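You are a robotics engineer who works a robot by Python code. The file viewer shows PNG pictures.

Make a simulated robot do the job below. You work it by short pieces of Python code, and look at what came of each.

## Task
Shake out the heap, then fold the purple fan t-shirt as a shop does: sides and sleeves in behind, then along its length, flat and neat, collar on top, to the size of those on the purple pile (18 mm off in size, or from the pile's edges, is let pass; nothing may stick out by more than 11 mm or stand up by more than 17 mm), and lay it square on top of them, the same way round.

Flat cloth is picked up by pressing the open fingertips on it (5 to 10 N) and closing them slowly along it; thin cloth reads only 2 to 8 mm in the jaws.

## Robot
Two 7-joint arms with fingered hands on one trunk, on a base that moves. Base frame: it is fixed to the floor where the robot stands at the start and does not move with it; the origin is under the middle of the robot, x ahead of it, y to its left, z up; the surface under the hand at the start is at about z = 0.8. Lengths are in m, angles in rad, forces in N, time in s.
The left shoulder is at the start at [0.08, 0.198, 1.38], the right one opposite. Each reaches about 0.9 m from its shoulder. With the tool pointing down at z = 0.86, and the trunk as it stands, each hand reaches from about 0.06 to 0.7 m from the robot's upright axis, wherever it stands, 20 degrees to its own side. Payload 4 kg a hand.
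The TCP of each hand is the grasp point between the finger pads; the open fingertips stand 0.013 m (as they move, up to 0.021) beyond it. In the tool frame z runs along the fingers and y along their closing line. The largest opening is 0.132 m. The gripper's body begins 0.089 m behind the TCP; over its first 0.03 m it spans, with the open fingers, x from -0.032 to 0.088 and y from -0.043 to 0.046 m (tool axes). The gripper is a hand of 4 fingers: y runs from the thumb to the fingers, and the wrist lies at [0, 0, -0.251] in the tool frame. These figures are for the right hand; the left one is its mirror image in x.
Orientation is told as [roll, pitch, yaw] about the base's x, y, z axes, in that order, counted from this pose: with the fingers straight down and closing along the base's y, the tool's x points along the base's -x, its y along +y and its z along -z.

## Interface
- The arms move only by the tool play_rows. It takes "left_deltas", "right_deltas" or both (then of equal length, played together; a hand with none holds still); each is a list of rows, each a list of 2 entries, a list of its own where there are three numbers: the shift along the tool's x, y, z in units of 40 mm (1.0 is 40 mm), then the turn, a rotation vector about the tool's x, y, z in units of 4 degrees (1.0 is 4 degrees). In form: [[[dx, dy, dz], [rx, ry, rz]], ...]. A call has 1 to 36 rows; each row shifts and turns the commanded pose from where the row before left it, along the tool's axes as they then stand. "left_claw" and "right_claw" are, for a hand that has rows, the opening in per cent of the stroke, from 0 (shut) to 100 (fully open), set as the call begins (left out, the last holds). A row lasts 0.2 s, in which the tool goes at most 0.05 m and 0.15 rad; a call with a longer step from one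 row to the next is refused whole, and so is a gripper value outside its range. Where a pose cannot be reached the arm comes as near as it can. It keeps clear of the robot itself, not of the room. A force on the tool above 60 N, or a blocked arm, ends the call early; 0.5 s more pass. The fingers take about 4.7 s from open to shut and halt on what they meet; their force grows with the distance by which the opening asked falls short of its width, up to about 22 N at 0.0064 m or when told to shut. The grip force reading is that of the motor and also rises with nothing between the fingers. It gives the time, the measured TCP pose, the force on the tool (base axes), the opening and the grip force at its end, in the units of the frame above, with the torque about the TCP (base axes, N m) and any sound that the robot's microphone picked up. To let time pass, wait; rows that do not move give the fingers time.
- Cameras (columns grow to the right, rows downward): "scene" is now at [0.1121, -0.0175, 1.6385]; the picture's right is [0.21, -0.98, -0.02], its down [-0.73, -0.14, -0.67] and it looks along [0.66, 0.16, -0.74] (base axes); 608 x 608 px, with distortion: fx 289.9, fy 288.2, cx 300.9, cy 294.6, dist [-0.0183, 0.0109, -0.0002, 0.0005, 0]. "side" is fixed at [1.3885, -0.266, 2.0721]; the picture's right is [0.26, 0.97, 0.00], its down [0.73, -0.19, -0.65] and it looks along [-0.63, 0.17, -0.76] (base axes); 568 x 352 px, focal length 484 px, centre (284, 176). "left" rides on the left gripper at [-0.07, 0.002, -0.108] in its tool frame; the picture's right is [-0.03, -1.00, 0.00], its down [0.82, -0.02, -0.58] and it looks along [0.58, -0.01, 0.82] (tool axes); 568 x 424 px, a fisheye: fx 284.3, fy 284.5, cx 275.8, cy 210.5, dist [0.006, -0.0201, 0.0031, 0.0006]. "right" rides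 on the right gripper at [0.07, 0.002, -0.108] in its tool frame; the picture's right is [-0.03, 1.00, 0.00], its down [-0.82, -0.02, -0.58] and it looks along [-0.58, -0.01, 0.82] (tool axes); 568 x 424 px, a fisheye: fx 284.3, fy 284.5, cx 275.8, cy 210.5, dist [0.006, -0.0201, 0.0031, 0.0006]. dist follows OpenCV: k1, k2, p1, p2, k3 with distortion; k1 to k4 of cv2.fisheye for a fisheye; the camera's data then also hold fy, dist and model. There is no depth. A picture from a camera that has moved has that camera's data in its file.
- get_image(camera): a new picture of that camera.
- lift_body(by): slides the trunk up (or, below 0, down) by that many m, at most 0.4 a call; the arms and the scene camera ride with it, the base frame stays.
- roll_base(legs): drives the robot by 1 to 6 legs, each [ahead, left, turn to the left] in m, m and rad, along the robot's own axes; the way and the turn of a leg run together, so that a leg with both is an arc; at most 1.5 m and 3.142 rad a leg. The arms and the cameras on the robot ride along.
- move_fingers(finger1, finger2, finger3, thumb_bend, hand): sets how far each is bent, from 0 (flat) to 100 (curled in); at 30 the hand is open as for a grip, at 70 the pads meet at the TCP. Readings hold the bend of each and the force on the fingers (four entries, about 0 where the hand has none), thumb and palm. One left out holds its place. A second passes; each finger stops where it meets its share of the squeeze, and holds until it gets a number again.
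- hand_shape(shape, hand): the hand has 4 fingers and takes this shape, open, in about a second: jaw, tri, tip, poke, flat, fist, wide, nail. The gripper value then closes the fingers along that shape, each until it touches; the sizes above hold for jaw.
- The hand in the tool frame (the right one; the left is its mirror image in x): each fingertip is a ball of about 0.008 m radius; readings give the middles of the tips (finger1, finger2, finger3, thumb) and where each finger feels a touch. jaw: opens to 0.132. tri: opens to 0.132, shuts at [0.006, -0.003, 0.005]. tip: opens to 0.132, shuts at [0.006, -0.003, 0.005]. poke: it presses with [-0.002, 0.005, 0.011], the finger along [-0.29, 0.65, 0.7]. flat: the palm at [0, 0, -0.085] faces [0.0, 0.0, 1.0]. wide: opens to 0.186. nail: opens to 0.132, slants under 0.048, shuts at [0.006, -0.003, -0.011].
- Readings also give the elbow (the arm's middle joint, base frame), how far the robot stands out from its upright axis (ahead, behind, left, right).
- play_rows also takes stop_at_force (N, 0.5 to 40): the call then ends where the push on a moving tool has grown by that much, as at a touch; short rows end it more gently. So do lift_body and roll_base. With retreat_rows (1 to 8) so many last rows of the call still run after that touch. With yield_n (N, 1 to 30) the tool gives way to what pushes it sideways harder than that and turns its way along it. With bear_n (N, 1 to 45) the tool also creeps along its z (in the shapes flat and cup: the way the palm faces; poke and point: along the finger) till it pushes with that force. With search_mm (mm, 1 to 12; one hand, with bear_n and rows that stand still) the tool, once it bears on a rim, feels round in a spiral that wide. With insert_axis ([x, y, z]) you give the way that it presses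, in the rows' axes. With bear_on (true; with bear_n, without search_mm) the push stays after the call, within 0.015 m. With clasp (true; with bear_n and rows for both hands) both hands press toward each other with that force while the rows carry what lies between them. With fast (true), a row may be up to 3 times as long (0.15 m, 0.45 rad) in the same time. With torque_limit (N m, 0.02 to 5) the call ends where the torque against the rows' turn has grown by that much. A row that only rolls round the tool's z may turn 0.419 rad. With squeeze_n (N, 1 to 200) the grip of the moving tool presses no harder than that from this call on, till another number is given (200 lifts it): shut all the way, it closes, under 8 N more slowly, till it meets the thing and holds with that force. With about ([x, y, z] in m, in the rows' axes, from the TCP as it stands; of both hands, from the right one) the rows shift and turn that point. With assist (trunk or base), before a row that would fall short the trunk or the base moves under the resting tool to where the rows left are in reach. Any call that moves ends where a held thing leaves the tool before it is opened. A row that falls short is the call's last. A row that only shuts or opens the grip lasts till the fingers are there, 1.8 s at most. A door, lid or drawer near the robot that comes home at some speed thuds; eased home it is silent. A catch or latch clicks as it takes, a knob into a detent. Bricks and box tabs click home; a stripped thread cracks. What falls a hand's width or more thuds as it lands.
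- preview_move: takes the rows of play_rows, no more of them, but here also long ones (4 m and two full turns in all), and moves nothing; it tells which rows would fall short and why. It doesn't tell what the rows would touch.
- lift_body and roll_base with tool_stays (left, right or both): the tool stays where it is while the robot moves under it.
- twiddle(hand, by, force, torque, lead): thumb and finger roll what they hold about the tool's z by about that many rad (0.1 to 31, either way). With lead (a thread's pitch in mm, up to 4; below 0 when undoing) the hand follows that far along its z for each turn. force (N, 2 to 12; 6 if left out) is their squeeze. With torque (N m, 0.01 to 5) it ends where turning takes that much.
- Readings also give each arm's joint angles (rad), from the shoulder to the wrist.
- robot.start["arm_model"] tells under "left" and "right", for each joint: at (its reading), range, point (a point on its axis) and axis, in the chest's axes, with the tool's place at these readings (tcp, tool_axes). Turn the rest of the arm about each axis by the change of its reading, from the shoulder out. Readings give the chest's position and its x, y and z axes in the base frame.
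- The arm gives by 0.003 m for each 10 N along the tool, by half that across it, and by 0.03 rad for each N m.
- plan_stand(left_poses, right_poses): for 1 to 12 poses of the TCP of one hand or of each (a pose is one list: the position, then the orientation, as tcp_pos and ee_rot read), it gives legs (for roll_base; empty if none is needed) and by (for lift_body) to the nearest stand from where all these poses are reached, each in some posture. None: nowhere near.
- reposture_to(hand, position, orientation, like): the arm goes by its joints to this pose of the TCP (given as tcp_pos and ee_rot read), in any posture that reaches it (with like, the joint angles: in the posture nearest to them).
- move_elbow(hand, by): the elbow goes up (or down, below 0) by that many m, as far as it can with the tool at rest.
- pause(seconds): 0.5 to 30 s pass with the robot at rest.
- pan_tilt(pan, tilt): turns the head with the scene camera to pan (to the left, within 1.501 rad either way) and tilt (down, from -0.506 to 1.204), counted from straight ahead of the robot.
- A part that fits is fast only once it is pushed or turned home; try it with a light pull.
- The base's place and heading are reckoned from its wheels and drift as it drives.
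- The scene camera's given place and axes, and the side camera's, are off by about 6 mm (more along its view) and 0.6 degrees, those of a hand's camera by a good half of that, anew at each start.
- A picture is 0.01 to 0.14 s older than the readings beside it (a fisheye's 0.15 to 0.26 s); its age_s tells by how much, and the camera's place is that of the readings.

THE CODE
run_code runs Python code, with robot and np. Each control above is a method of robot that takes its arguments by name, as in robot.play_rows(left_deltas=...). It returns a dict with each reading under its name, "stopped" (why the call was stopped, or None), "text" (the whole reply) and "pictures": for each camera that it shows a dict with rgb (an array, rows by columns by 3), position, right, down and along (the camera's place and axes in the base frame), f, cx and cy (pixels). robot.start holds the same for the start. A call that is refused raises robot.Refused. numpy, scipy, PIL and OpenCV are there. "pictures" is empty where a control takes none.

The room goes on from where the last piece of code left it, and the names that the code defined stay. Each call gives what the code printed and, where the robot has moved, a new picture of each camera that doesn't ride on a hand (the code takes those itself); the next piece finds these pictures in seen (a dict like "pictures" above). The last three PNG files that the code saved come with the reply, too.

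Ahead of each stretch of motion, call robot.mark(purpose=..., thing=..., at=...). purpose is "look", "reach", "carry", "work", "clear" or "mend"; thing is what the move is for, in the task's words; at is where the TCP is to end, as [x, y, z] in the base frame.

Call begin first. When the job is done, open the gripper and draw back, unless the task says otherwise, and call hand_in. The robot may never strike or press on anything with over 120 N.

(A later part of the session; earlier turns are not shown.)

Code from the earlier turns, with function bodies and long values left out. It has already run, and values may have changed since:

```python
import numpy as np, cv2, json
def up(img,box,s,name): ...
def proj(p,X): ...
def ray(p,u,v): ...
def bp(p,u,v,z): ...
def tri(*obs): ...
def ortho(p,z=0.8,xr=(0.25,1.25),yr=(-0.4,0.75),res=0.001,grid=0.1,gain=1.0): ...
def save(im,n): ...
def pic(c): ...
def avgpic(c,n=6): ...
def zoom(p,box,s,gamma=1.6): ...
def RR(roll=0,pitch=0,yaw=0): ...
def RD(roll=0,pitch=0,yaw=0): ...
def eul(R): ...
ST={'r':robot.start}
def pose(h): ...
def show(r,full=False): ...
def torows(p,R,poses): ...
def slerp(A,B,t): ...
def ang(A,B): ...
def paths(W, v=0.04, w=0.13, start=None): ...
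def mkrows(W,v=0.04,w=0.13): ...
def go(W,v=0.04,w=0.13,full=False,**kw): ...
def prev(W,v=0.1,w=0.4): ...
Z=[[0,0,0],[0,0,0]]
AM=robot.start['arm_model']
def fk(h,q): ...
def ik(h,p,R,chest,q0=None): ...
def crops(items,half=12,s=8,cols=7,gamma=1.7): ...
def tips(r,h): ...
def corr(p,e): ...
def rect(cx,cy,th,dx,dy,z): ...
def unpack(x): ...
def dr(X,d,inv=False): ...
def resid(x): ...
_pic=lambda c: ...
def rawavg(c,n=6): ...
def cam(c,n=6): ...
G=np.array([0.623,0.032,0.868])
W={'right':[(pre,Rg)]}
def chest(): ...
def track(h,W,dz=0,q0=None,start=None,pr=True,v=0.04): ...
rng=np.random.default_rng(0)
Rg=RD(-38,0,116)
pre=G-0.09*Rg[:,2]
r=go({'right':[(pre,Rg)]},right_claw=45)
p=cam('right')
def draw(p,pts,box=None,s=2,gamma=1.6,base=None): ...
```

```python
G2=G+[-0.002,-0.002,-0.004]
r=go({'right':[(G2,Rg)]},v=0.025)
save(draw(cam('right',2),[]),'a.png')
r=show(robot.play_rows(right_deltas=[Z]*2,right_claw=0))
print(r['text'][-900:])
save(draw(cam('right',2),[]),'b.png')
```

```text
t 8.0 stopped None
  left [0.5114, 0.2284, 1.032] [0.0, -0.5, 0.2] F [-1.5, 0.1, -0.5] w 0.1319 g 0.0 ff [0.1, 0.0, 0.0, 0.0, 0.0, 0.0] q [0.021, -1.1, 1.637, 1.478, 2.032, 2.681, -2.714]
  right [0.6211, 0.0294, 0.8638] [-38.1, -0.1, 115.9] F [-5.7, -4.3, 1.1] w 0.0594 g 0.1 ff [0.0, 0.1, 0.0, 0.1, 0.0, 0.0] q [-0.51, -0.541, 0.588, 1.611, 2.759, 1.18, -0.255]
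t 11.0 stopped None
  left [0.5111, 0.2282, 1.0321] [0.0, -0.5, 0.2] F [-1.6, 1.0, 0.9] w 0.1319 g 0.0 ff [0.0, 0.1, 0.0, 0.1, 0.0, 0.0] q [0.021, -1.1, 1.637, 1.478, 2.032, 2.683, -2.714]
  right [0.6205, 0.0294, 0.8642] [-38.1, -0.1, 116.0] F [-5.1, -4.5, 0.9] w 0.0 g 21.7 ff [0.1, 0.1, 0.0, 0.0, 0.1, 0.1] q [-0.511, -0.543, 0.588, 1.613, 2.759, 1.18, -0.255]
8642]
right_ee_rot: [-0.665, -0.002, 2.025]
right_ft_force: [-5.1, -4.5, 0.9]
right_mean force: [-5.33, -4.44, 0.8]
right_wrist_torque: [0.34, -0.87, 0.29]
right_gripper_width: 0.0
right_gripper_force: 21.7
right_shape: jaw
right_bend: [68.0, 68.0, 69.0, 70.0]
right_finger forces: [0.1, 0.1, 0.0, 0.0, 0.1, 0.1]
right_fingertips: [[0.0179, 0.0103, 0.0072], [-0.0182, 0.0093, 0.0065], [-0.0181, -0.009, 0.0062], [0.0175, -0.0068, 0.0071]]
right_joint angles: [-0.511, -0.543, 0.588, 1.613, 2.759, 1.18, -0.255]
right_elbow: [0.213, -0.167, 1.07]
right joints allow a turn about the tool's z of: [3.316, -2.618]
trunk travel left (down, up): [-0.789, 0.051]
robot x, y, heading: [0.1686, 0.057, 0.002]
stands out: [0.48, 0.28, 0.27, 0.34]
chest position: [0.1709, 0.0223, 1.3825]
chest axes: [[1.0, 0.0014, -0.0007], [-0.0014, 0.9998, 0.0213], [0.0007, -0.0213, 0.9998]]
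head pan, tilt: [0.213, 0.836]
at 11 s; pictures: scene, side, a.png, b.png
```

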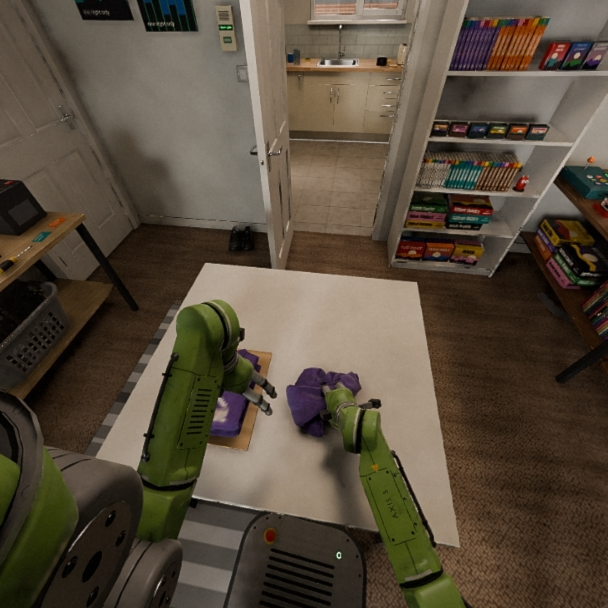

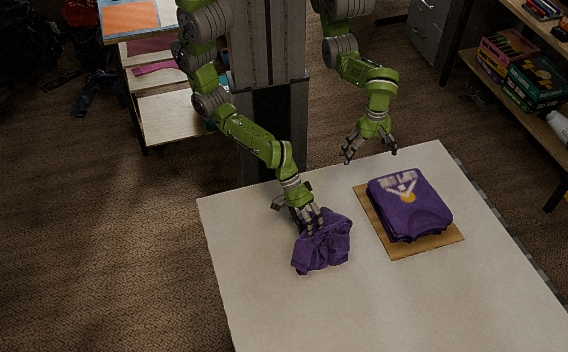

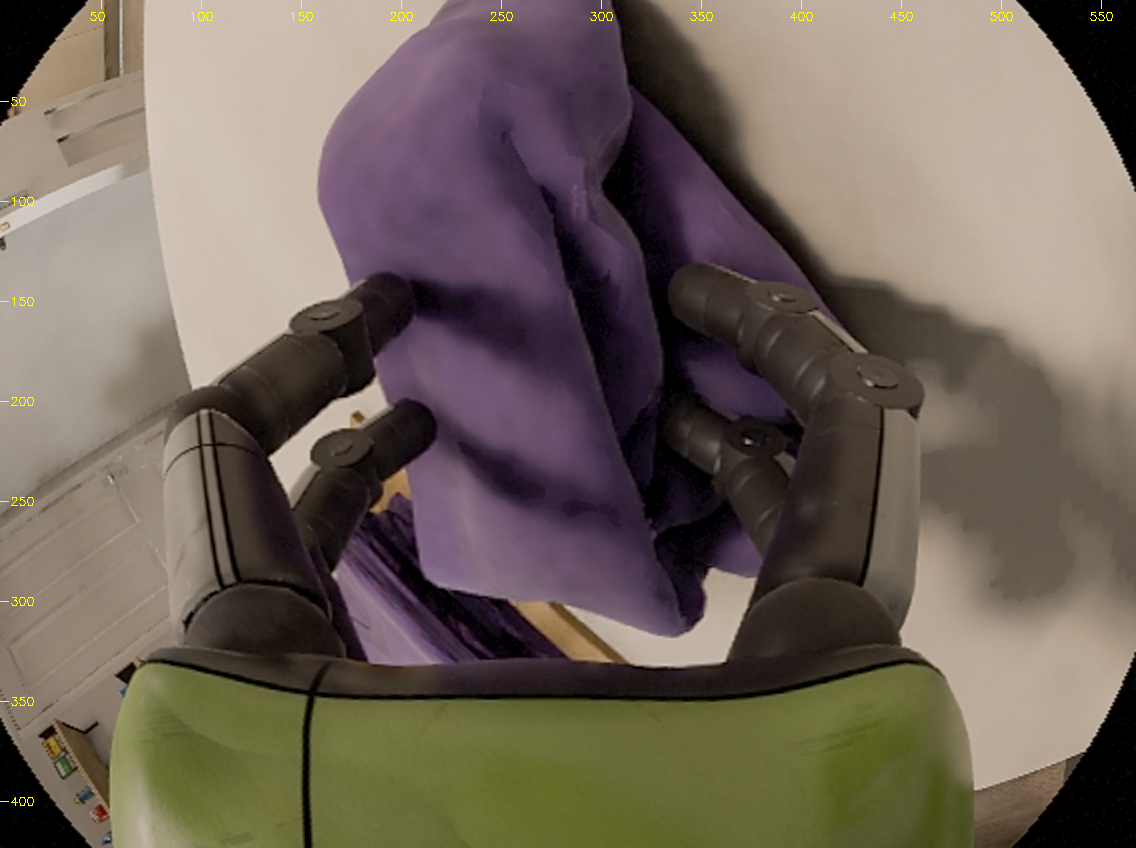

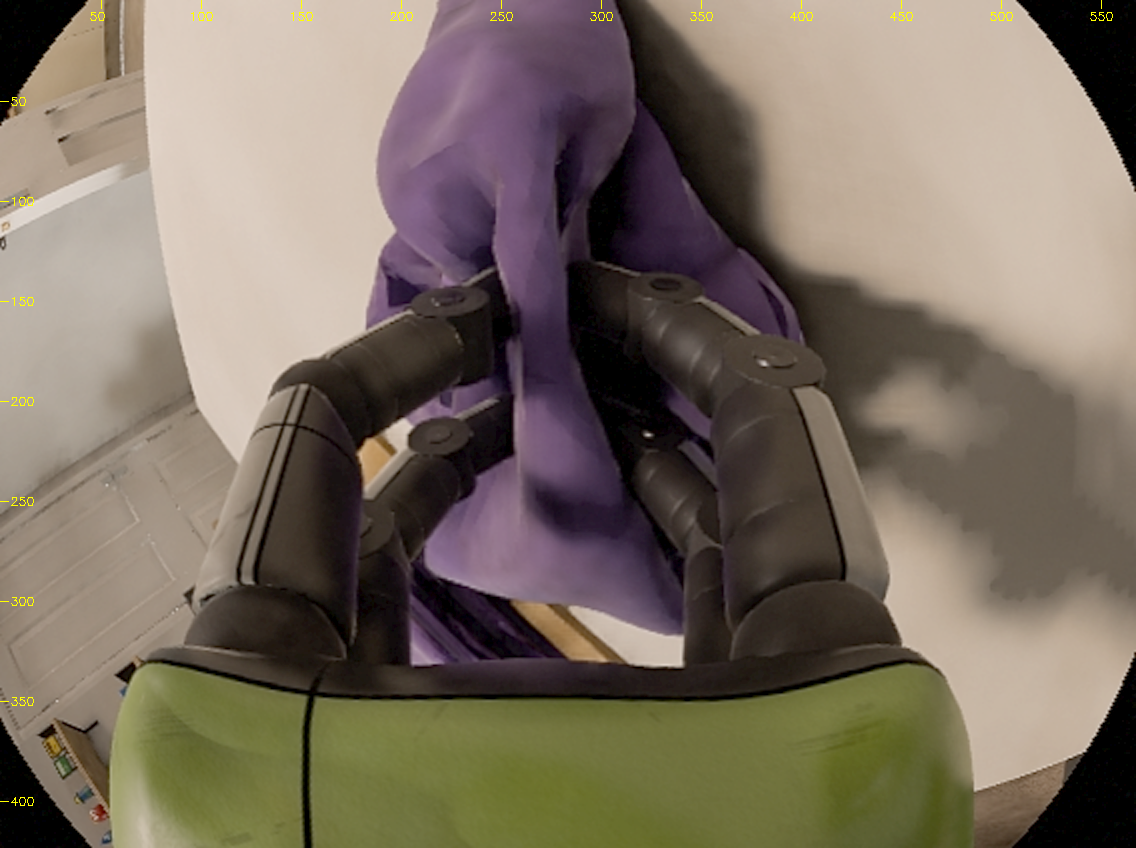

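```python
WR=[([0.63,0.02,1.05],RD(-40,0,108)),([0.68,-0.03,1.30],RD(-55,0,95)),([0.72,-0.04,1.46],RD(-70,0,90))]
WL=[([0.50,0.30,1.06],RD(-10,0,30)),([0.50,0.36,1.10],RD(-30,0,65)),([0.52,0.38,1.12],RD(-45,0,85))]
track('right',WR);track('left',WL)
r=robot.preview_move(**mkrows({'right':WR,'left':WL},0.1,0.4)); print(r['text'])
```

```text
[0.63 0.02 1.05] [-0.47 -0.6   0.88  1.92  2.46  1.83 -0.45] 0.0
   [ 0.68 -0.03  1.3 ] [-0.41 -0.33  1.38  1.75  1.99  2.36 -0.77] 0.0
   [ 0.72 -0.04  1.46] [-0.42  0.09  1.47  1.46  1.91  2.28 -0.77] 0.0
   [0.5  0.3  1.06] [ 0.37 -1.14  1.66  1.59  2.04  2.86 -2.62] 0.0022
   [0.5  0.36 1.1 ] [ 0.88 -0.98  1.38  1.89  2.42  2.86 -2.27] 0.0022
   [0.52 0.38 1.12] [ 1.   -0.57  0.67  2.4   2.86  2.55 -1.63] 0.0022
left hand would fall short: row 1, 2, 3, 4, 5, 6, 7 (row 1: the arm would meet the robot's body; short by 0.026 m and 0.175 rad; another posture of the arm reaches the last pose; with assist the robot looks for a place from which the rows are in reach)
left fingertips at the last pose, as now bent (base frame): [[0.473, 0.404, 1.062], [0.47, 0.368, 1.062], [0.574, 0.359, 1.167], [0.577, 0.395, 1.167]]
right fingertips at the last pose, as now bent (base frame): [[0.726, -0.054, 1.448], [0.726, -0.018, 1.448], [0.731, -0.018, 1.466], [0.732, -0.054, 1.464]]
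at 11 s; pictures: scene, side
```

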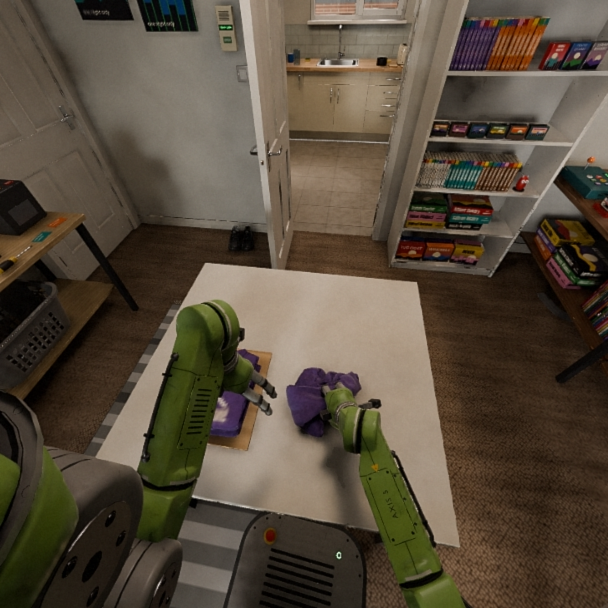

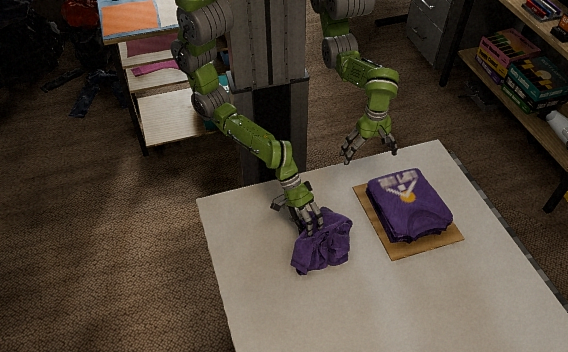

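```python
robot.mark(purpose="work",thing="purple fan t-shirt: lift the heap to shake it out",at=[0.72,-0.04,1.46])
r=go({'right':WR},v=0.045)
robot.pause(seconds=0.5) if False else None
C=cam('scene');S=cam('side')
save(np.hstack([zoom(C,(230,130,450,440),3.2,1.7),zoom(S,(210,0,430,310),3.2,1.7)]),'a.png')
save(draw(cam('right',2),[]),'b.png')
```

```text
t 15.2 stopped None
  left [0.5116, 0.2283, 1.032] [0.0, -0.5, 0.2] F [-1.3, 0.7, 0.5] w 0.1319 g 0.1 ff [0.0, 0.1, 0.0, 0.1, 0.0, 0.0] q [0.021, -1.101, 1.639, 1.48, 2.03, 2.683, -2.714]
  right [0.7229, -0.0353, 1.4598] [-69.7, 0.5, 90.0] F [-3.2, -1.6, 0.0] w 0.0 g 21.8 ff [0.1, 0.0, 0.0, 0.0, 0.0, 0.1] q [-0.546, 0.129, 1.454, 1.393, 1.813, 2.231, -0.737]
at 17 s; pictures: scene, side, a.png, b.png
```

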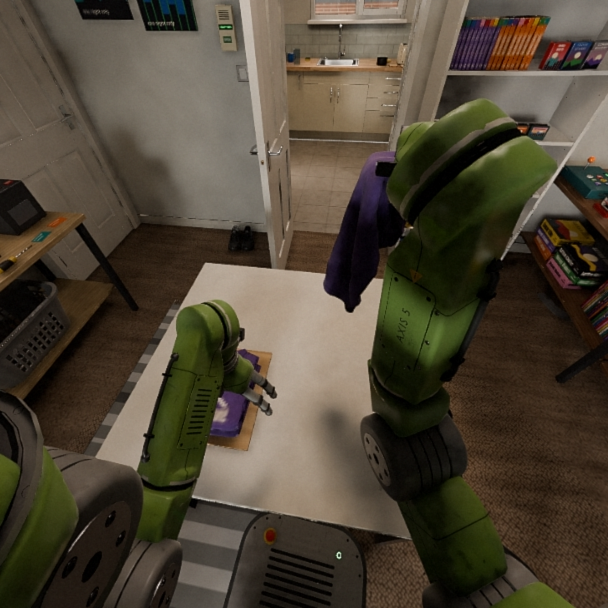

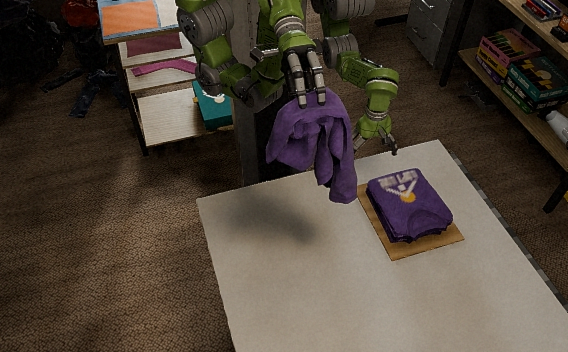

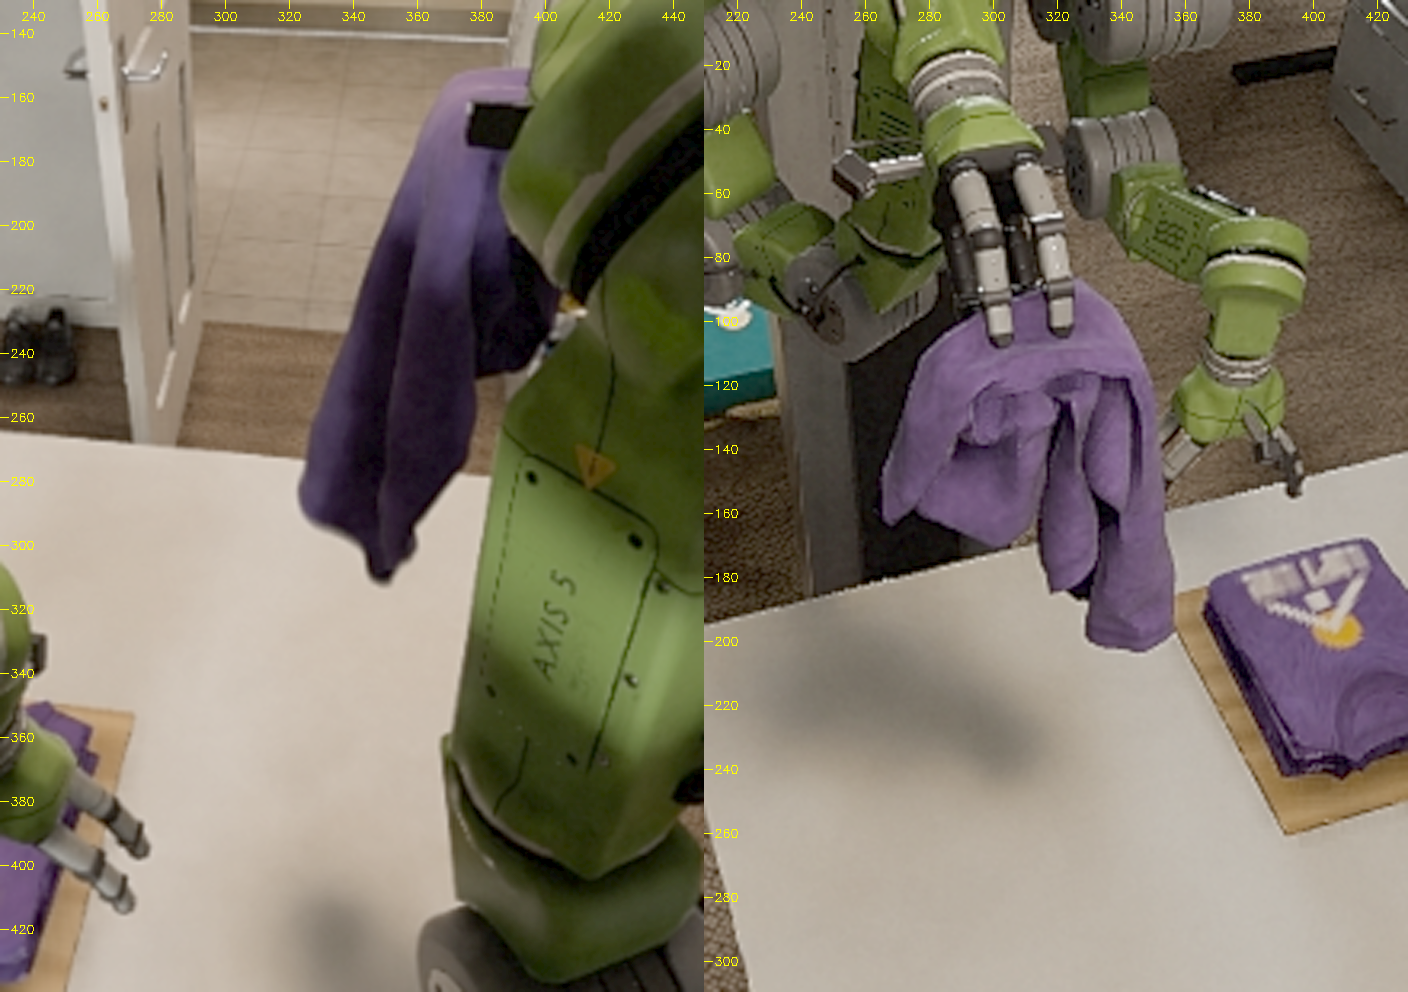

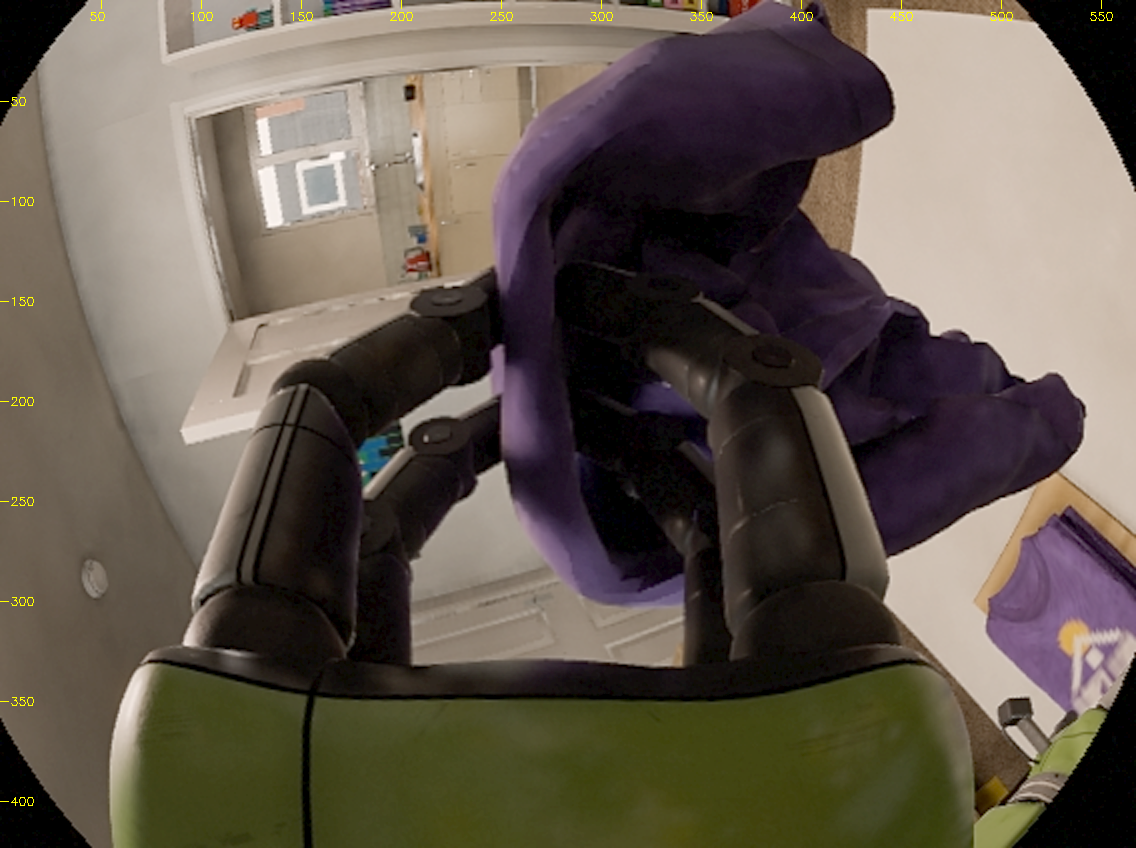

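```python
robot.mark(purpose="work",thing="purple fan t-shirt: shake out",at=[0.72,-0.04,1.42])
p,R=pose('right')
seq=[]
for i in range(3):
    seq+=[(p+[0,0,-0.13],R)]*2+[(p+[0,0,0],R)]*2
r=show(robot.play_rows(right_deltas=torows(p,R,seq),fast=True))
C=cam('scene');S=cam('side')
save(np.hstack([zoom(C,(230,130,450,440),3.2,1.7),zoom(S,(210,0,430,310),3.2,1.7)]),'a.png')
save(draw(cam('right',2),[]),'b.png')
```

```text
t 20.6 stopped None
  left [0.5114, 0.2279, 1.0321] [0.1, -0.5, 0.2] F [0.3, -0.6, -0.3] w 0.1319 g 0.1 ff [0.0, 0.1, 0.0, 0.1, 0.1, 0.1] q [0.019, -1.101, 1.639, 1.48, 2.03, 2.683, -2.712]
  right [0.7227, -0.0352, 1.4602] [-69.7, 0.4, 90.0] F [-3.6, -1.0, -2.0] w 0.0 g 21.8 ff [0.1, 0.0, 0.0, 0.0, 0.1, 0.0] q [-0.548, 0.155, 1.417, 1.419, 1.796, 2.251, -0.757]
at 23 s; pictures: scene, side, a.png, b.png
```

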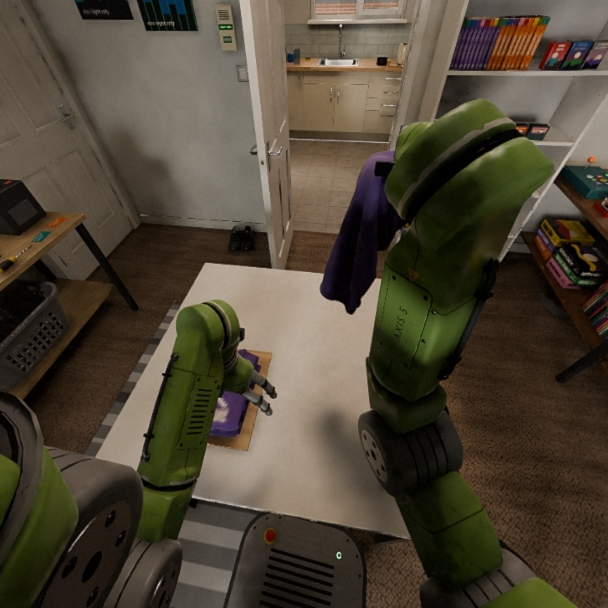

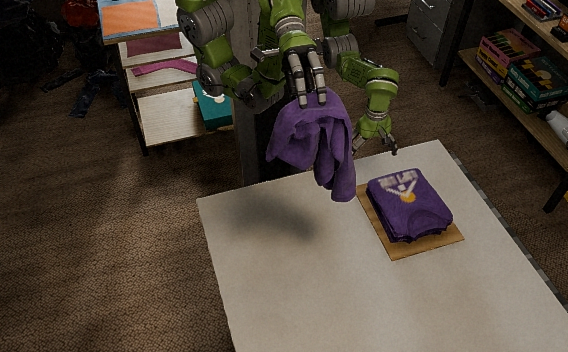

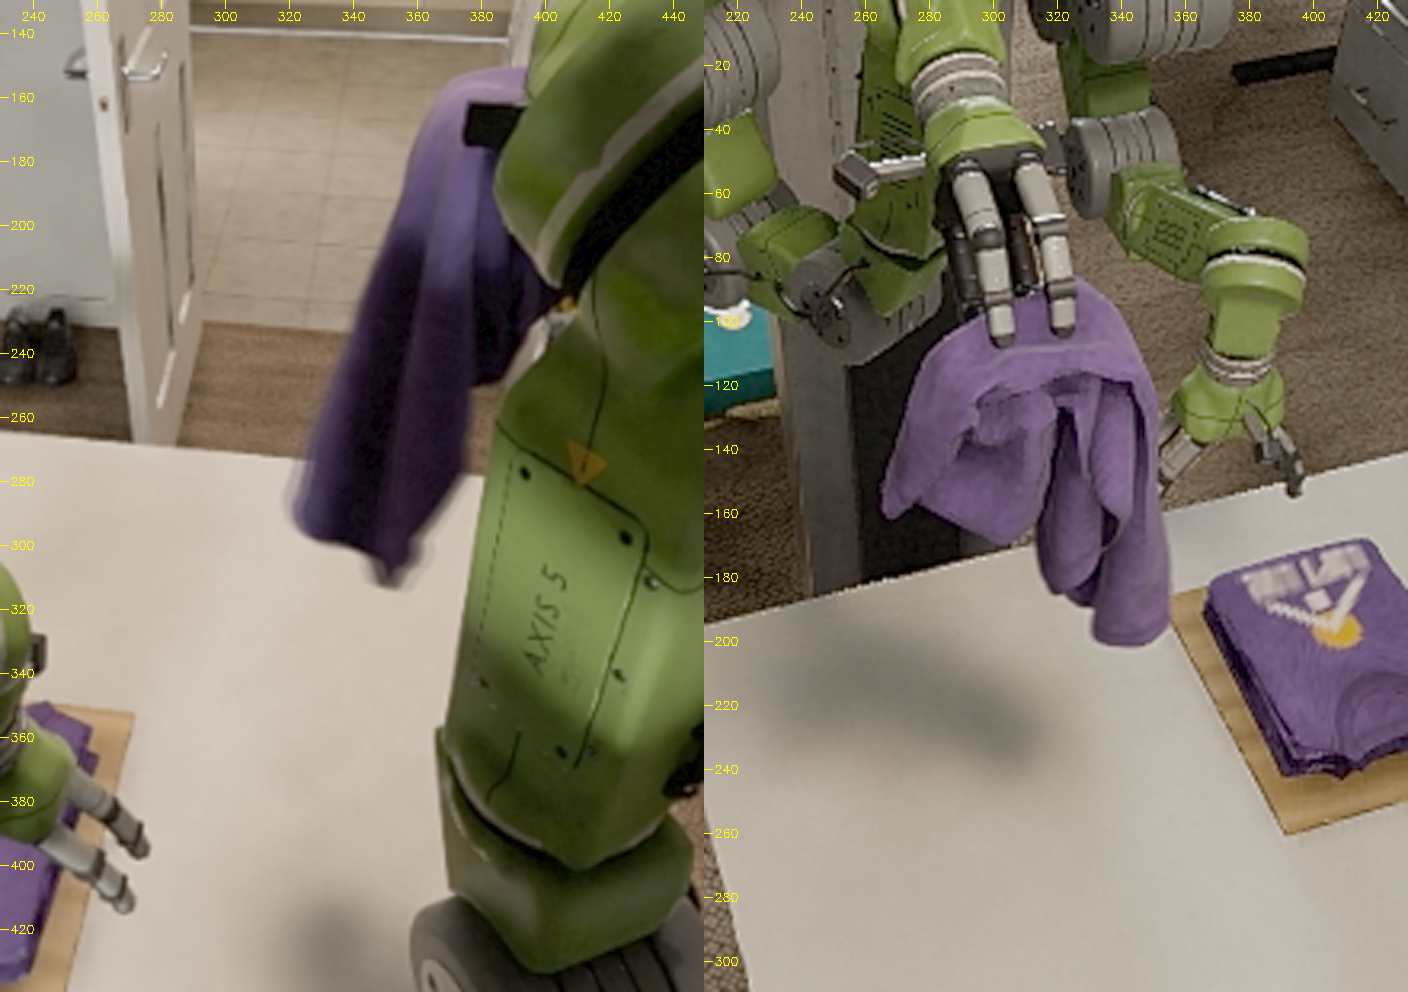

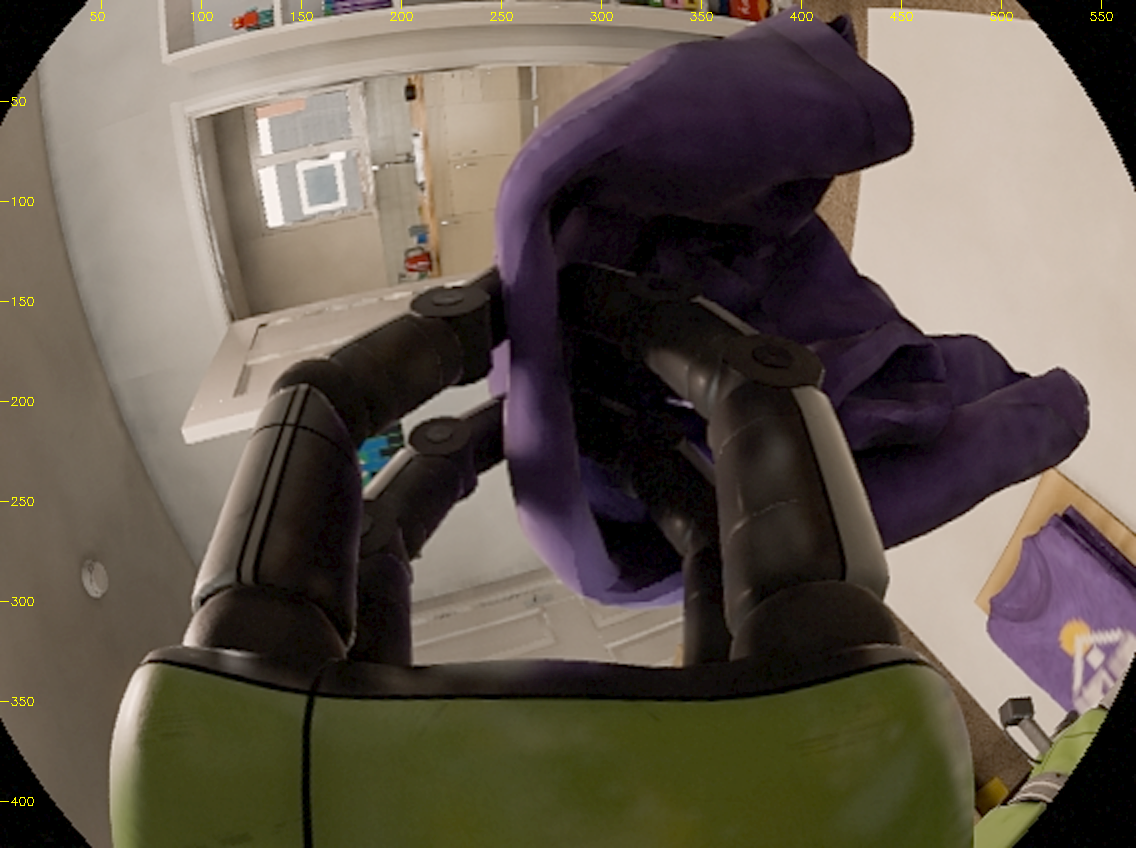

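```python
C=cam('scene',10);S=cam('side',10);H=cam('right',6)
save(np.hstack([zoom(C,(305,200,415,325),7,2.3),zoom(S,(260,85,370,210),7,1.7)]),'a.png')
save(zoom(H,(330,0,568,300),3.6,2.4),'b.png')
print(robot.get_image(camera='side').keys())
```

```text
dict_keys(['stopped', 'text', 'taken', 'pictures'])
at 23 s; pictures: a.png, b.png
```

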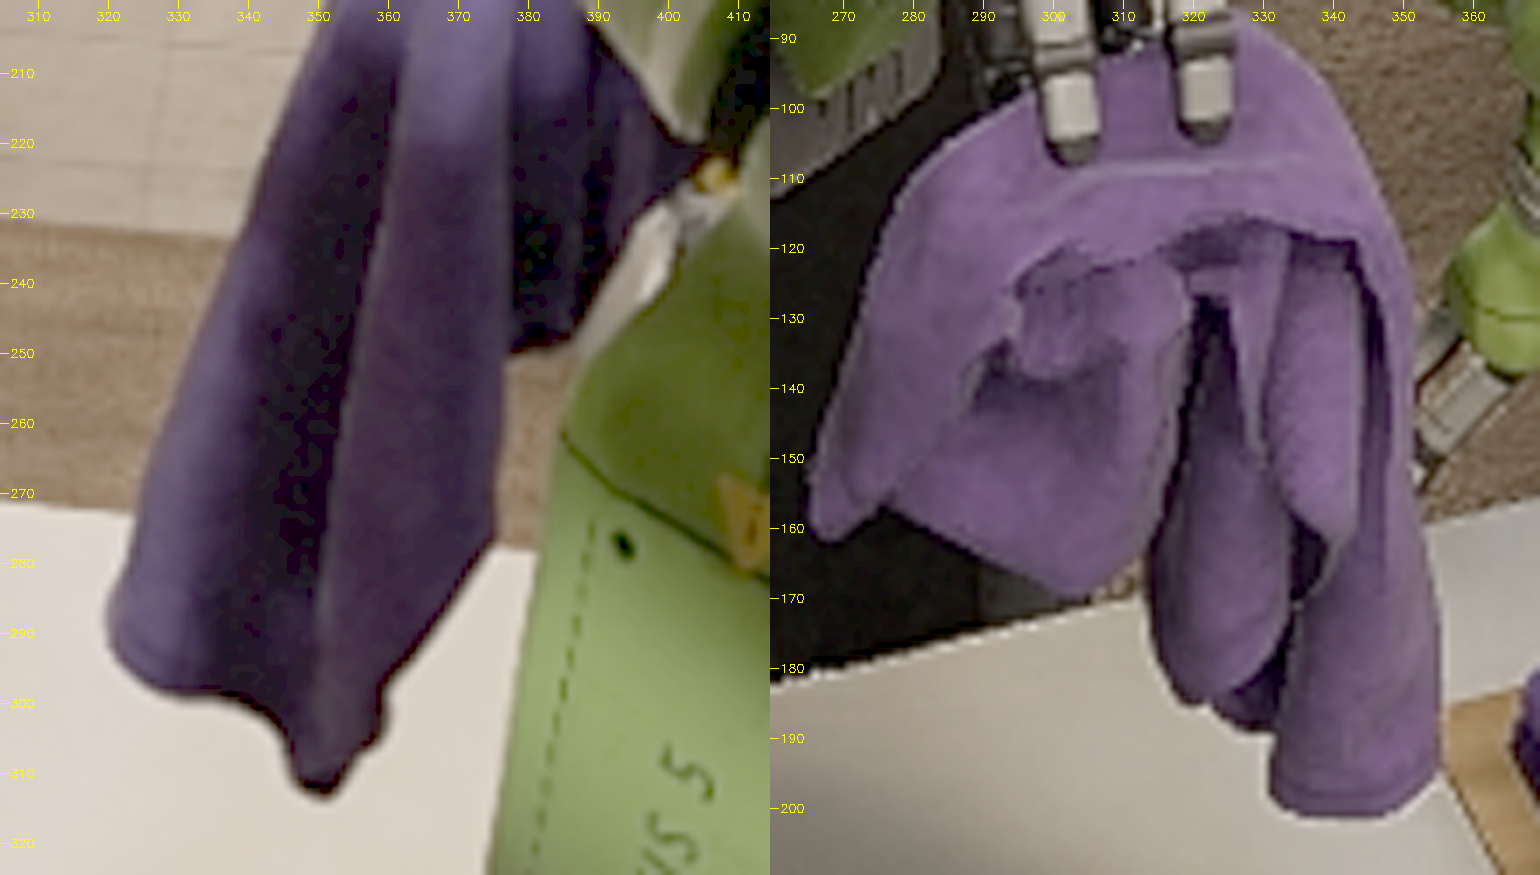

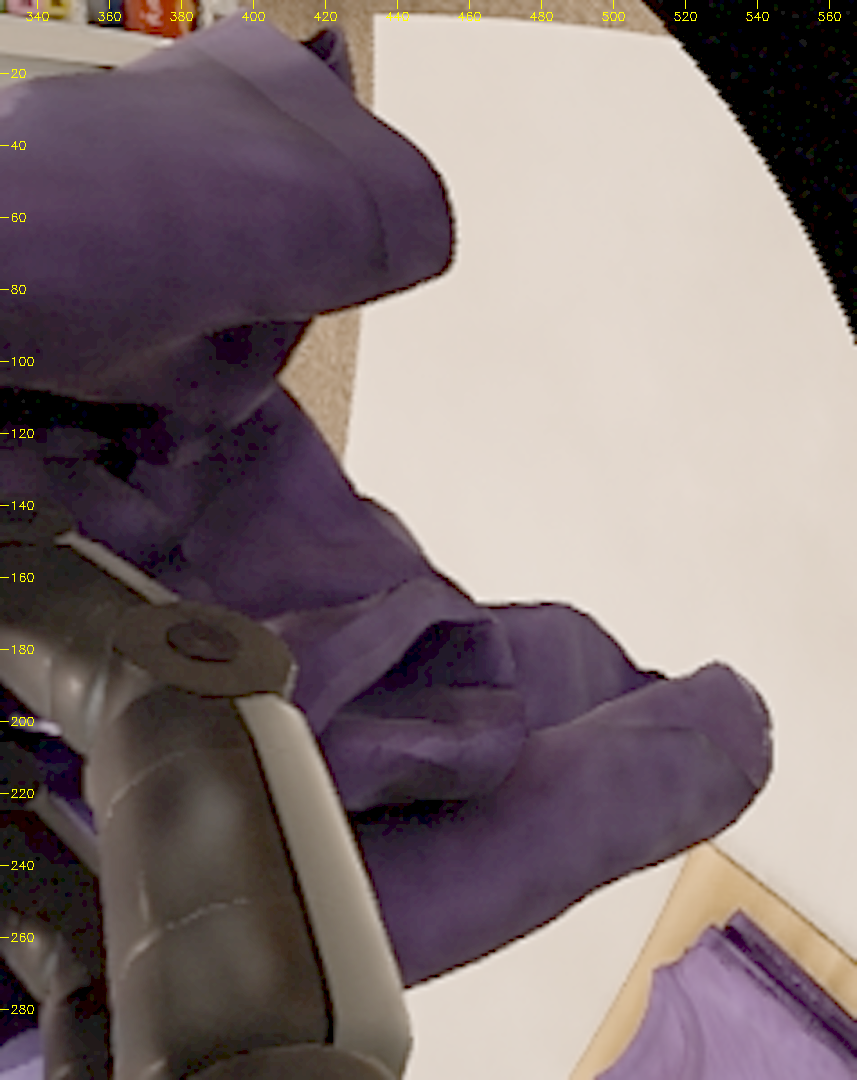

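```python
def epi(pa,uva,pb,poly):
    poly=np.array(poly,float); c=[]
    for i in range(len(poly)-1):
        for t in np.linspace(0,1,11):
            uv=poly[i]*(1-t)+poly[i+1]*t; X,e=tri((pa,*uva),(pb,*uv)); c.append((e[0],X,uv))
    c.sort(key=lambda a:a[0]); return c[0]
print(tri((C,351,313),(H,543,207)))
X,e=tri((C,351,313),(H,543,207)); print(proj(S,X))
sc=[(320,288),(328,298),(342,300),(347,310),(351,313),(359,302),(375,277)]
for uv in[(331,198),(345,201),(355,196),(330,189),(320,185)]:
    e,X,u=epi(S,uv,C,sc); print(uv,e,X,u,proj(H,X))
for uv in[(529,184),(544,208),(530,229),(485,167)]:
    e,X,u=epi(H,uv,C,sc); print(uv,e,X,u,proj(S,X))
```

```text
(array([0.6709, 0.0147, 1.178 ]), [0.0007634116212170755, 0.0007634116212171057])
[318.011  173.0086]
(331, 198) 0.0002722435372065133 [0.726  0.0326 1.1417] [343.5 303. ] [514.1753 188.7623]
(345, 201) 0.0006343728953457101 [0.7391 0.0655 1.1358] [329.4 298.2] [500.07   203.9482]
(355, 196) 0.00022010928158716048 [0.7441 0.0862 1.1549] [321.6 290. ] [485.9406 217.6855]
(330, 189) 0.0001902084970225273 [0.7125 0.0334 1.1601] [343. 302.] [516.5406 197.7436]
(320, 185) 1.9390433647800874e-05 [0.6906 0.0152 1.1549] [350.2 312.4] [536.6899 193.5758]
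(529, 184) 9.756942116536529e-05 [0.6971 0.0009 1.185 ] [359. 302.] [315.9189 180.2878]
(544, 208) 6.215286984924664e-05 [0.6694 0.015  1.1798] [350.6 312.7] [317.9879 172.0559]
(530, 229) 0.00013029359420867396 [ 0.6501 -0.0131  1.3054] [375. 277.] [306.8387 131.7462]
(485, 167) 0.0001638501819841707 [0.8278 0.0693 1.0363] [330.8 298.4] [354.5502 252.6145]
at 23 s; pictures: none, as the robot has not moved
```

```python
def RZ(z,y):
    z=np.array(z,float); z/=np.linalg.norm(z); y=np.array(y,float); y-=z*(y@z); y/=np.linalg.norm(y); return np.array([np.cross(y,z),y,z]).T
def dirv(az,el): a,e=np.radians([az,el]); return np.array([np.cos(a)*np.cos(e),np.sin(a)*np.cos(e),np.sin(e)])
Gc=np.array([0.672,0.018,1.195])
for az in(0,-20,-40,-60):
  for el in(-20,0,20):
    z=dirv(az,el); Rg=RZ(z,dirv(az-90,0))
    print(az,el,'x',Rg[:,0].round(2),end=' '); q,w=track('left',[([0.58,0.22,1.10],RD(-30,0,70)),(Gc-0.10*z,Rg),(Gc,Rg)],pr=False,v=0.06); print(q.round(2),round(w,4))
```

```text
0 -20 x [0.34 0.   0.94] [-0.9  -0.11  0.47  2.09  1.77  1.76  1.55] 0.0
0 0 x [-0.  0.  1.] [-0.94 -0.18  0.24  2.12  1.62  1.25  2.08] 0.001
0 20 x [-0.34 -0.    0.94] [-0.9  -0.02 -0.19  2.13  1.14  0.98  2.73] 0.0256
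-20 -20 x [ 0.32 -0.12  0.94] [-0.65 -0.23  0.46  2.25  2.4   1.53  1.31] 0.0
-20 0 x [0. 0. 1.] [-0.67 -0.37  0.3   2.24  2.41  0.77  1.8 ] 0.0259
-20 20 x [-0.32  0.12  0.94] [-0.65 -0.15 -0.21  2.27  1.44  0.33  3.  ] 0.0548
-40 -20 x [ 0.26 -0.22  0.94] [-0.38  0.14 -0.09  2.57  2.86  1.73  0.89] 0.0164
-40 0 x [0. 0. 1.] [-0.56 -0.09 -0.21  2.55  2.86  0.83  1.4 ] 0.0656
-40 20 x [-0.26  0.22  0.94] [-0.32 -0.78  0.95  1.54  2.25 -0.49  2.81] 0.0937
-60 -20 x [ 0.17 -0.3   0.94] [-0.25  0.43 -0.21  2.54  2.86  2.28  0.44] 0.0528
-60 0 x [0. 0. 1.] [-0.52  0.01 -0.06  2.57  2.86  1.38  1.07] 0.1215
-60 20 x [-0.17  0.3   0.94] [-0.13 -0.94  1.66  0.7   2.47 -1.19  3.  ] 0.1557
at 23 s; pictures: none, as the robot has not moved
```

```python
z=dirv(-12,-18); Rg=RZ(z,dirv(-102,0)); pre=np.array([0.672,0.025,1.175])-0.10*z
WL=[([0.58,0.20,1.10],RD(-30,0,70)),(pre,Rg)]
track('left',WL)
r=prev({'left':WL+[(pre+0.1*z,Rg)]})
```

```text
[0.58 0.2  1.1 ] [-0.03 -0.55  0.9   2.17  2.17  2.69 -1.35] 0.0
   [0.579  0.0448 1.2059] [-1.02 -0.4   0.42  2.5   1.84  1.73  1.49] 0.0
left hand would fall short: row 2, 3, 4, 5, 6, 7, 8, 9, 10 (row 2: the arm would meet the robot's body; short by 0.019 m and 0.244 rad; another posture of the arm reaches the last pose; with assist the robot looks for a place from which the rows are in reach)
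left fingertips at the last pose, as now bent (base frame): [[0.655, -0.044, 1.156], [0.666, -0.046, 1.191], [0.697, 0.098, 1.19], [0.686, 0.101, 1.156]]
at 23 s; pictures: scene, side
```

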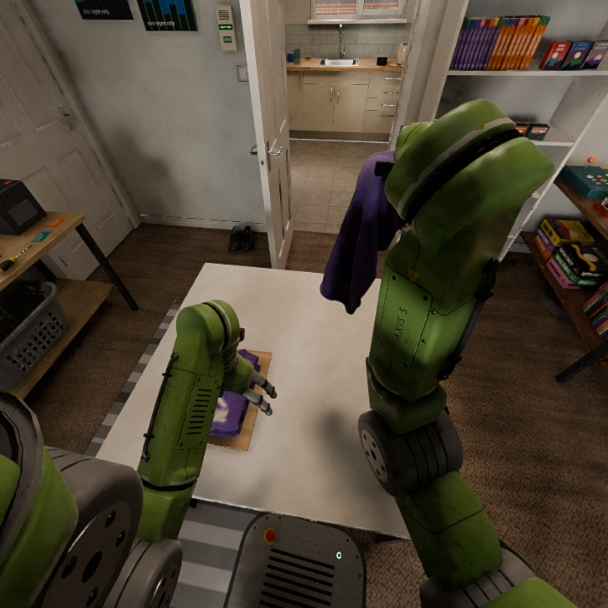

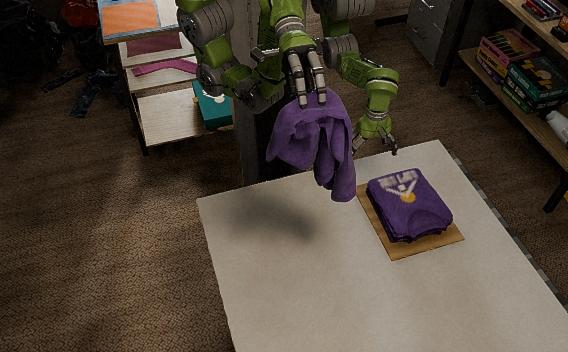

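```python
for off in([0.12,0.08,0],[0.14,0.12,-0.03],[0.16,0.05,-0.03]):
    off=np.array(off); pr,Rr=pose('right')
    z=dirv(-12,-18); Rg=RZ(z,dirv(-102,0)); pre=np.array([0.672,0.025,1.175])+off-0.10*z
    WL=[([0.66,0.24,1.10],RD(-30,0,70)),(pre,Rg),(pre+0.1*z,Rg)]
    WR=[(pr+off/2,Rr),(pr+off,Rr),(pr+off,Rr)]
    print(off); r=prev({'left':WL,'right':WR})
```

```text
[0.12 0.08 0.  ]
left hand would fall short: row 1, 2, 3, 4, 5, 6, 7, 8, 9, 10 (row 1: the arm would meet the robot's body; short by 0.007 m and 0.052 rad; another posture of the arm reaches the last pose; with assist the robot looks for a place from which the rows are in reach)
left fingertips at the last pose, as now bent (base frame): [[0.775, 0.036, 1.156], [0.786, 0.034, 1.191], [0.817, 0.178, 1.19], [0.806, 0.181, 1.156]]
right fingertips at the last pose, as now bent (base frame): [[0.845, 0.026, 1.45], [0.845, 0.062, 1.45], [0.851, 0.062, 1.468], [0.852, 0.026, 1.466]]
[ 0.14  0.12 -0.03]
left hand would fall short: row 1, 2, 3, 4, 5, 6, 7, 8, 9, 10 (row 1: the arm would meet the robot's body; short by 0.007 m and 0.052 rad; another posture of the arm reaches the last pose; with assist the robot looks for a place from which the rows are in reach)
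left fingertips at the last pose, as now bent (base frame): [[0.795, 0.076, 1.126], [0.806, 0.073, 1.16], [0.837, 0.218, 1.16], [0.826, 0.22, 1.126]]
right fingertips at the last pose, as now bent (base frame): [[0.865, 0.066, 1.42], [0.865, 0.102, 1.419], [0.872, 0.102, 1.437], [0.872, 0.066, 1.435]]
[ 0.16  0.05 -0.03]
left hand would fall short: row 1, 2, 3, 4, 5, 6, 7, 8, 9, 10 (row 1: the arm would meet the robot's body; short by 0.007 m and 0.052 rad; another posture of the arm reaches the last pose; with assist the robot looks for a place from which the rows are in reach)
left fingertips at the last pose, as now bent (base frame): [[0.815, 0.006, 1.127], [0.826, 0.003, 1.161], [0.857, 0.148, 1.16], [0.846, 0.15, 1.126]]
right fingertips at the last pose, as now bent (base frame): [[0.885, -0.004, 1.42], [0.885, 0.032, 1.42], [0.891, 0.032, 1.438], [0.892, -0.004, 1.436]]
at 23 s; pictures: scene, side
```

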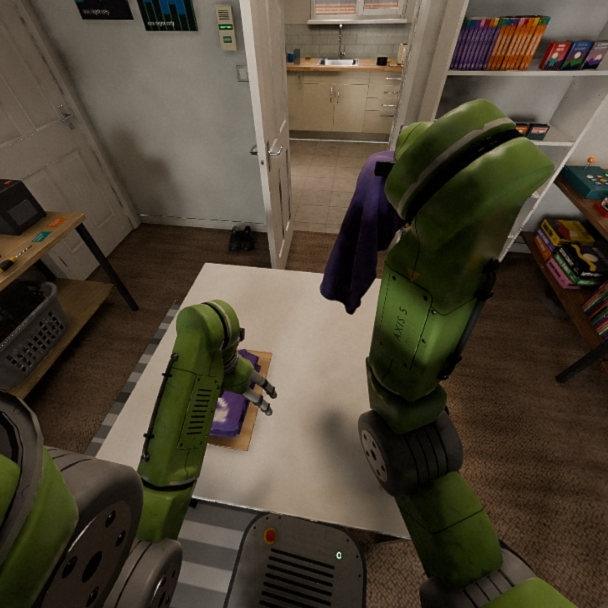

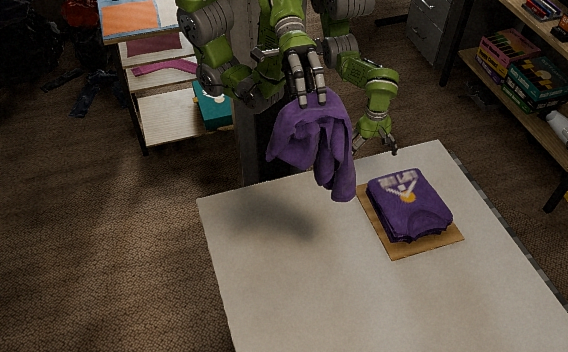

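```python
def prev(W,v=0.06,w=0.2):
    rows=mkrows(W,v,w); n=len(next(iter(rows.values())))
    if n>36: rows=mkrows(W,v*n/30,w*n/30)
    r=robot.preview_move(**rows); print(len(next(iter(rows.values()))),'rows:',[l[:230] for l in r['text'].split('\n') if 'fingertips' not in l]); return r
pl,Rl=pose('left')
for w in[([0.62,0.228,1.03],Rl),([0.62,0.228,1.03],RD(0,0,40)),([0.62,0.228,1.03],RD(0,-25,0)),([0.55,0.228,1.03],RD(0,0,-10)),([0.66,0.26,1.03],RD(-20,0,70)),([0.66,0.20,1.03],RD(-20,0,70))]:
    prev({'left':[w]})
```

```text
2 rows: ['every row is in reach']
4 rows: ['every row is in reach']
3 rows: ['every row is in reach']
1 rows: ['every row is in reach']
7 rows: ["left hand would fall short: row 3, 4, 5, 6, 7 (row 3: the arm would meet the robot's body; short by 0.022 m and 0.175 rad; another posture of the arm reaches the last pose; with assist the robot looks for a place from which the ro"]
7 rows: ['every row is in reach']
at 23 s; pictures: scene, side
```

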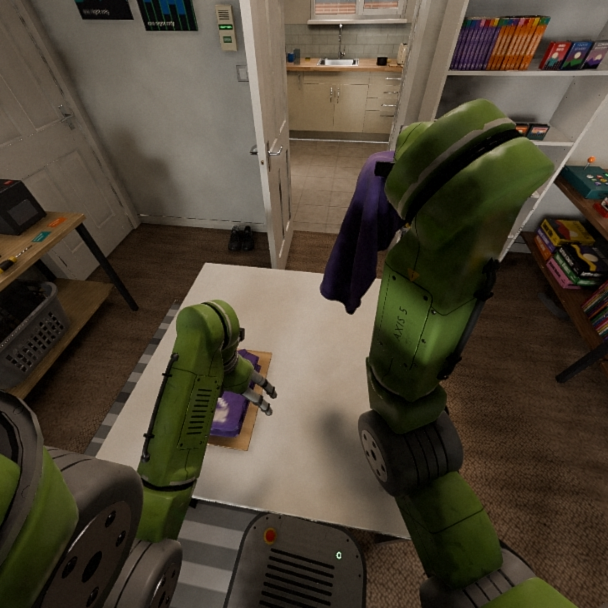

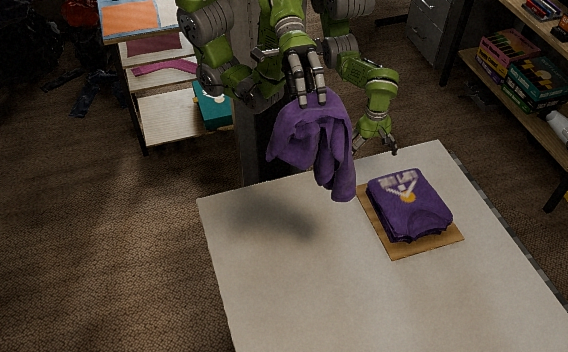

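```python
for off in([0,0,0],[0.06,0.04,0],[0.12,0.06,0]):
    off=np.array(off); pr,Rr=pose('right')
    z=dirv(-12,-18); Rg=RZ(z,dirv(-102,0)); pre=np.array([0.672,0.025,1.175])+off-0.10*z
    WL=[([0.65,0.19,1.05],RD(-20,0,70)),(pre,Rg),(pre+0.1*z,Rg)]
    WR=[(pr+off/2,Rr),(pr+off,Rr),(pr+off,Rr)]
    print(off); r=prev({'left':WL,'right':WR})
```

```text
[0 0 0]
19 rows: ['every row is in reach']
[0.06 0.04 0.  ]
19 rows: ['every row is in reach']
[0.12 0.06 0.  ]
19 rows: ['every row is in reach']
at 23 s; pictures: scene, side
```

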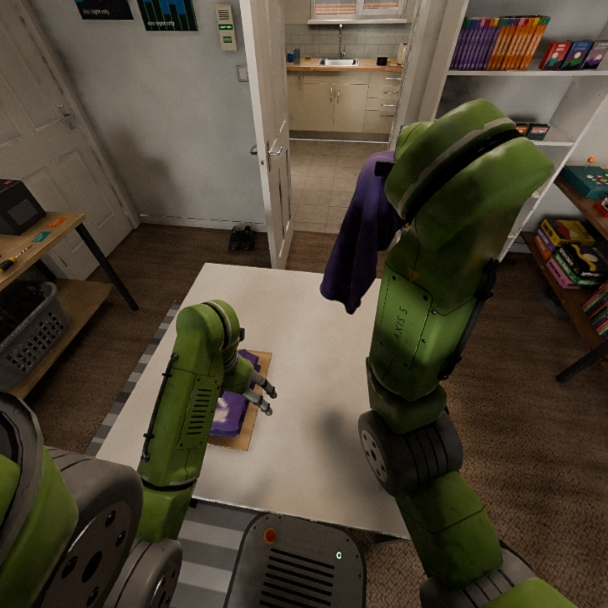

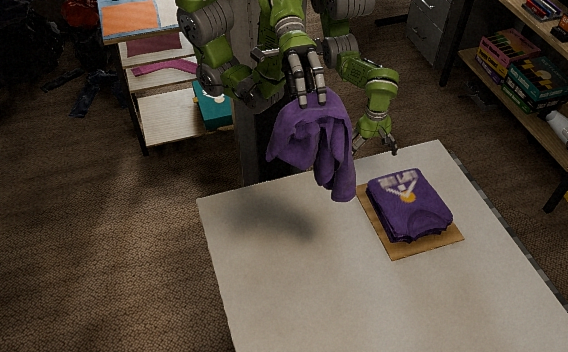

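```python
off=np.array([0.06,0.03,0]); pr,Rr=pose('right')
z=dirv(-12,-18); Rg=RZ(z,dirv(-102,0)); pre=np.array([0.672,0.025,1.165])+off-0.10*z
WL=[([0.64,0.19,1.05],RD(-20,0,70)),(pre,Rg)]
WR=[(pr+off,Rr),(pr+off,Rr)]
robot.mark(purpose="reach",thing="purple fan t-shirt: hem corner",at=(pre+0.1*z).tolist())
r=go({'left':WL,'right':WR},v=0.045,w=0.145,left_claw=50)
C=cam('scene');S=cam('side');L=cam('left',3)
save(np.hstack([zoom(C,(230,130,450,440),3.2,1.9),zoom(S,(230,30,450,340),3.2,1.7)]),'a.png')
save(draw(L,[],gamma=2.0),'b.png')
```

```text
t 28.6 stopped None
  left [0.638, 0.0785, 1.1952] [0.0, 72.3, 168.3] F [0.1, -4.4, 0.8] w 0.0659 g 0.1 ff [0.0, 0.1, 0.0, 0.1, 0.1, 0.1] q [-0.562, -0.494, 0.436, 2.459, 2.384, 1.389, 1.45]
  right [0.7821, -0.0058, 1.4603] [-69.7, 0.4, 90.0] F [-1.7, -1.0, 1.0] w 0.0 g 21.8 ff [0.1, 0.1, 0.0, 0.1, 0.0, 0.1] q [-0.531, 0.358, 1.201, 1.321, 1.916, 2.096, -0.611]
at 29 s; pictures: scene, side, a.png, b.png
```

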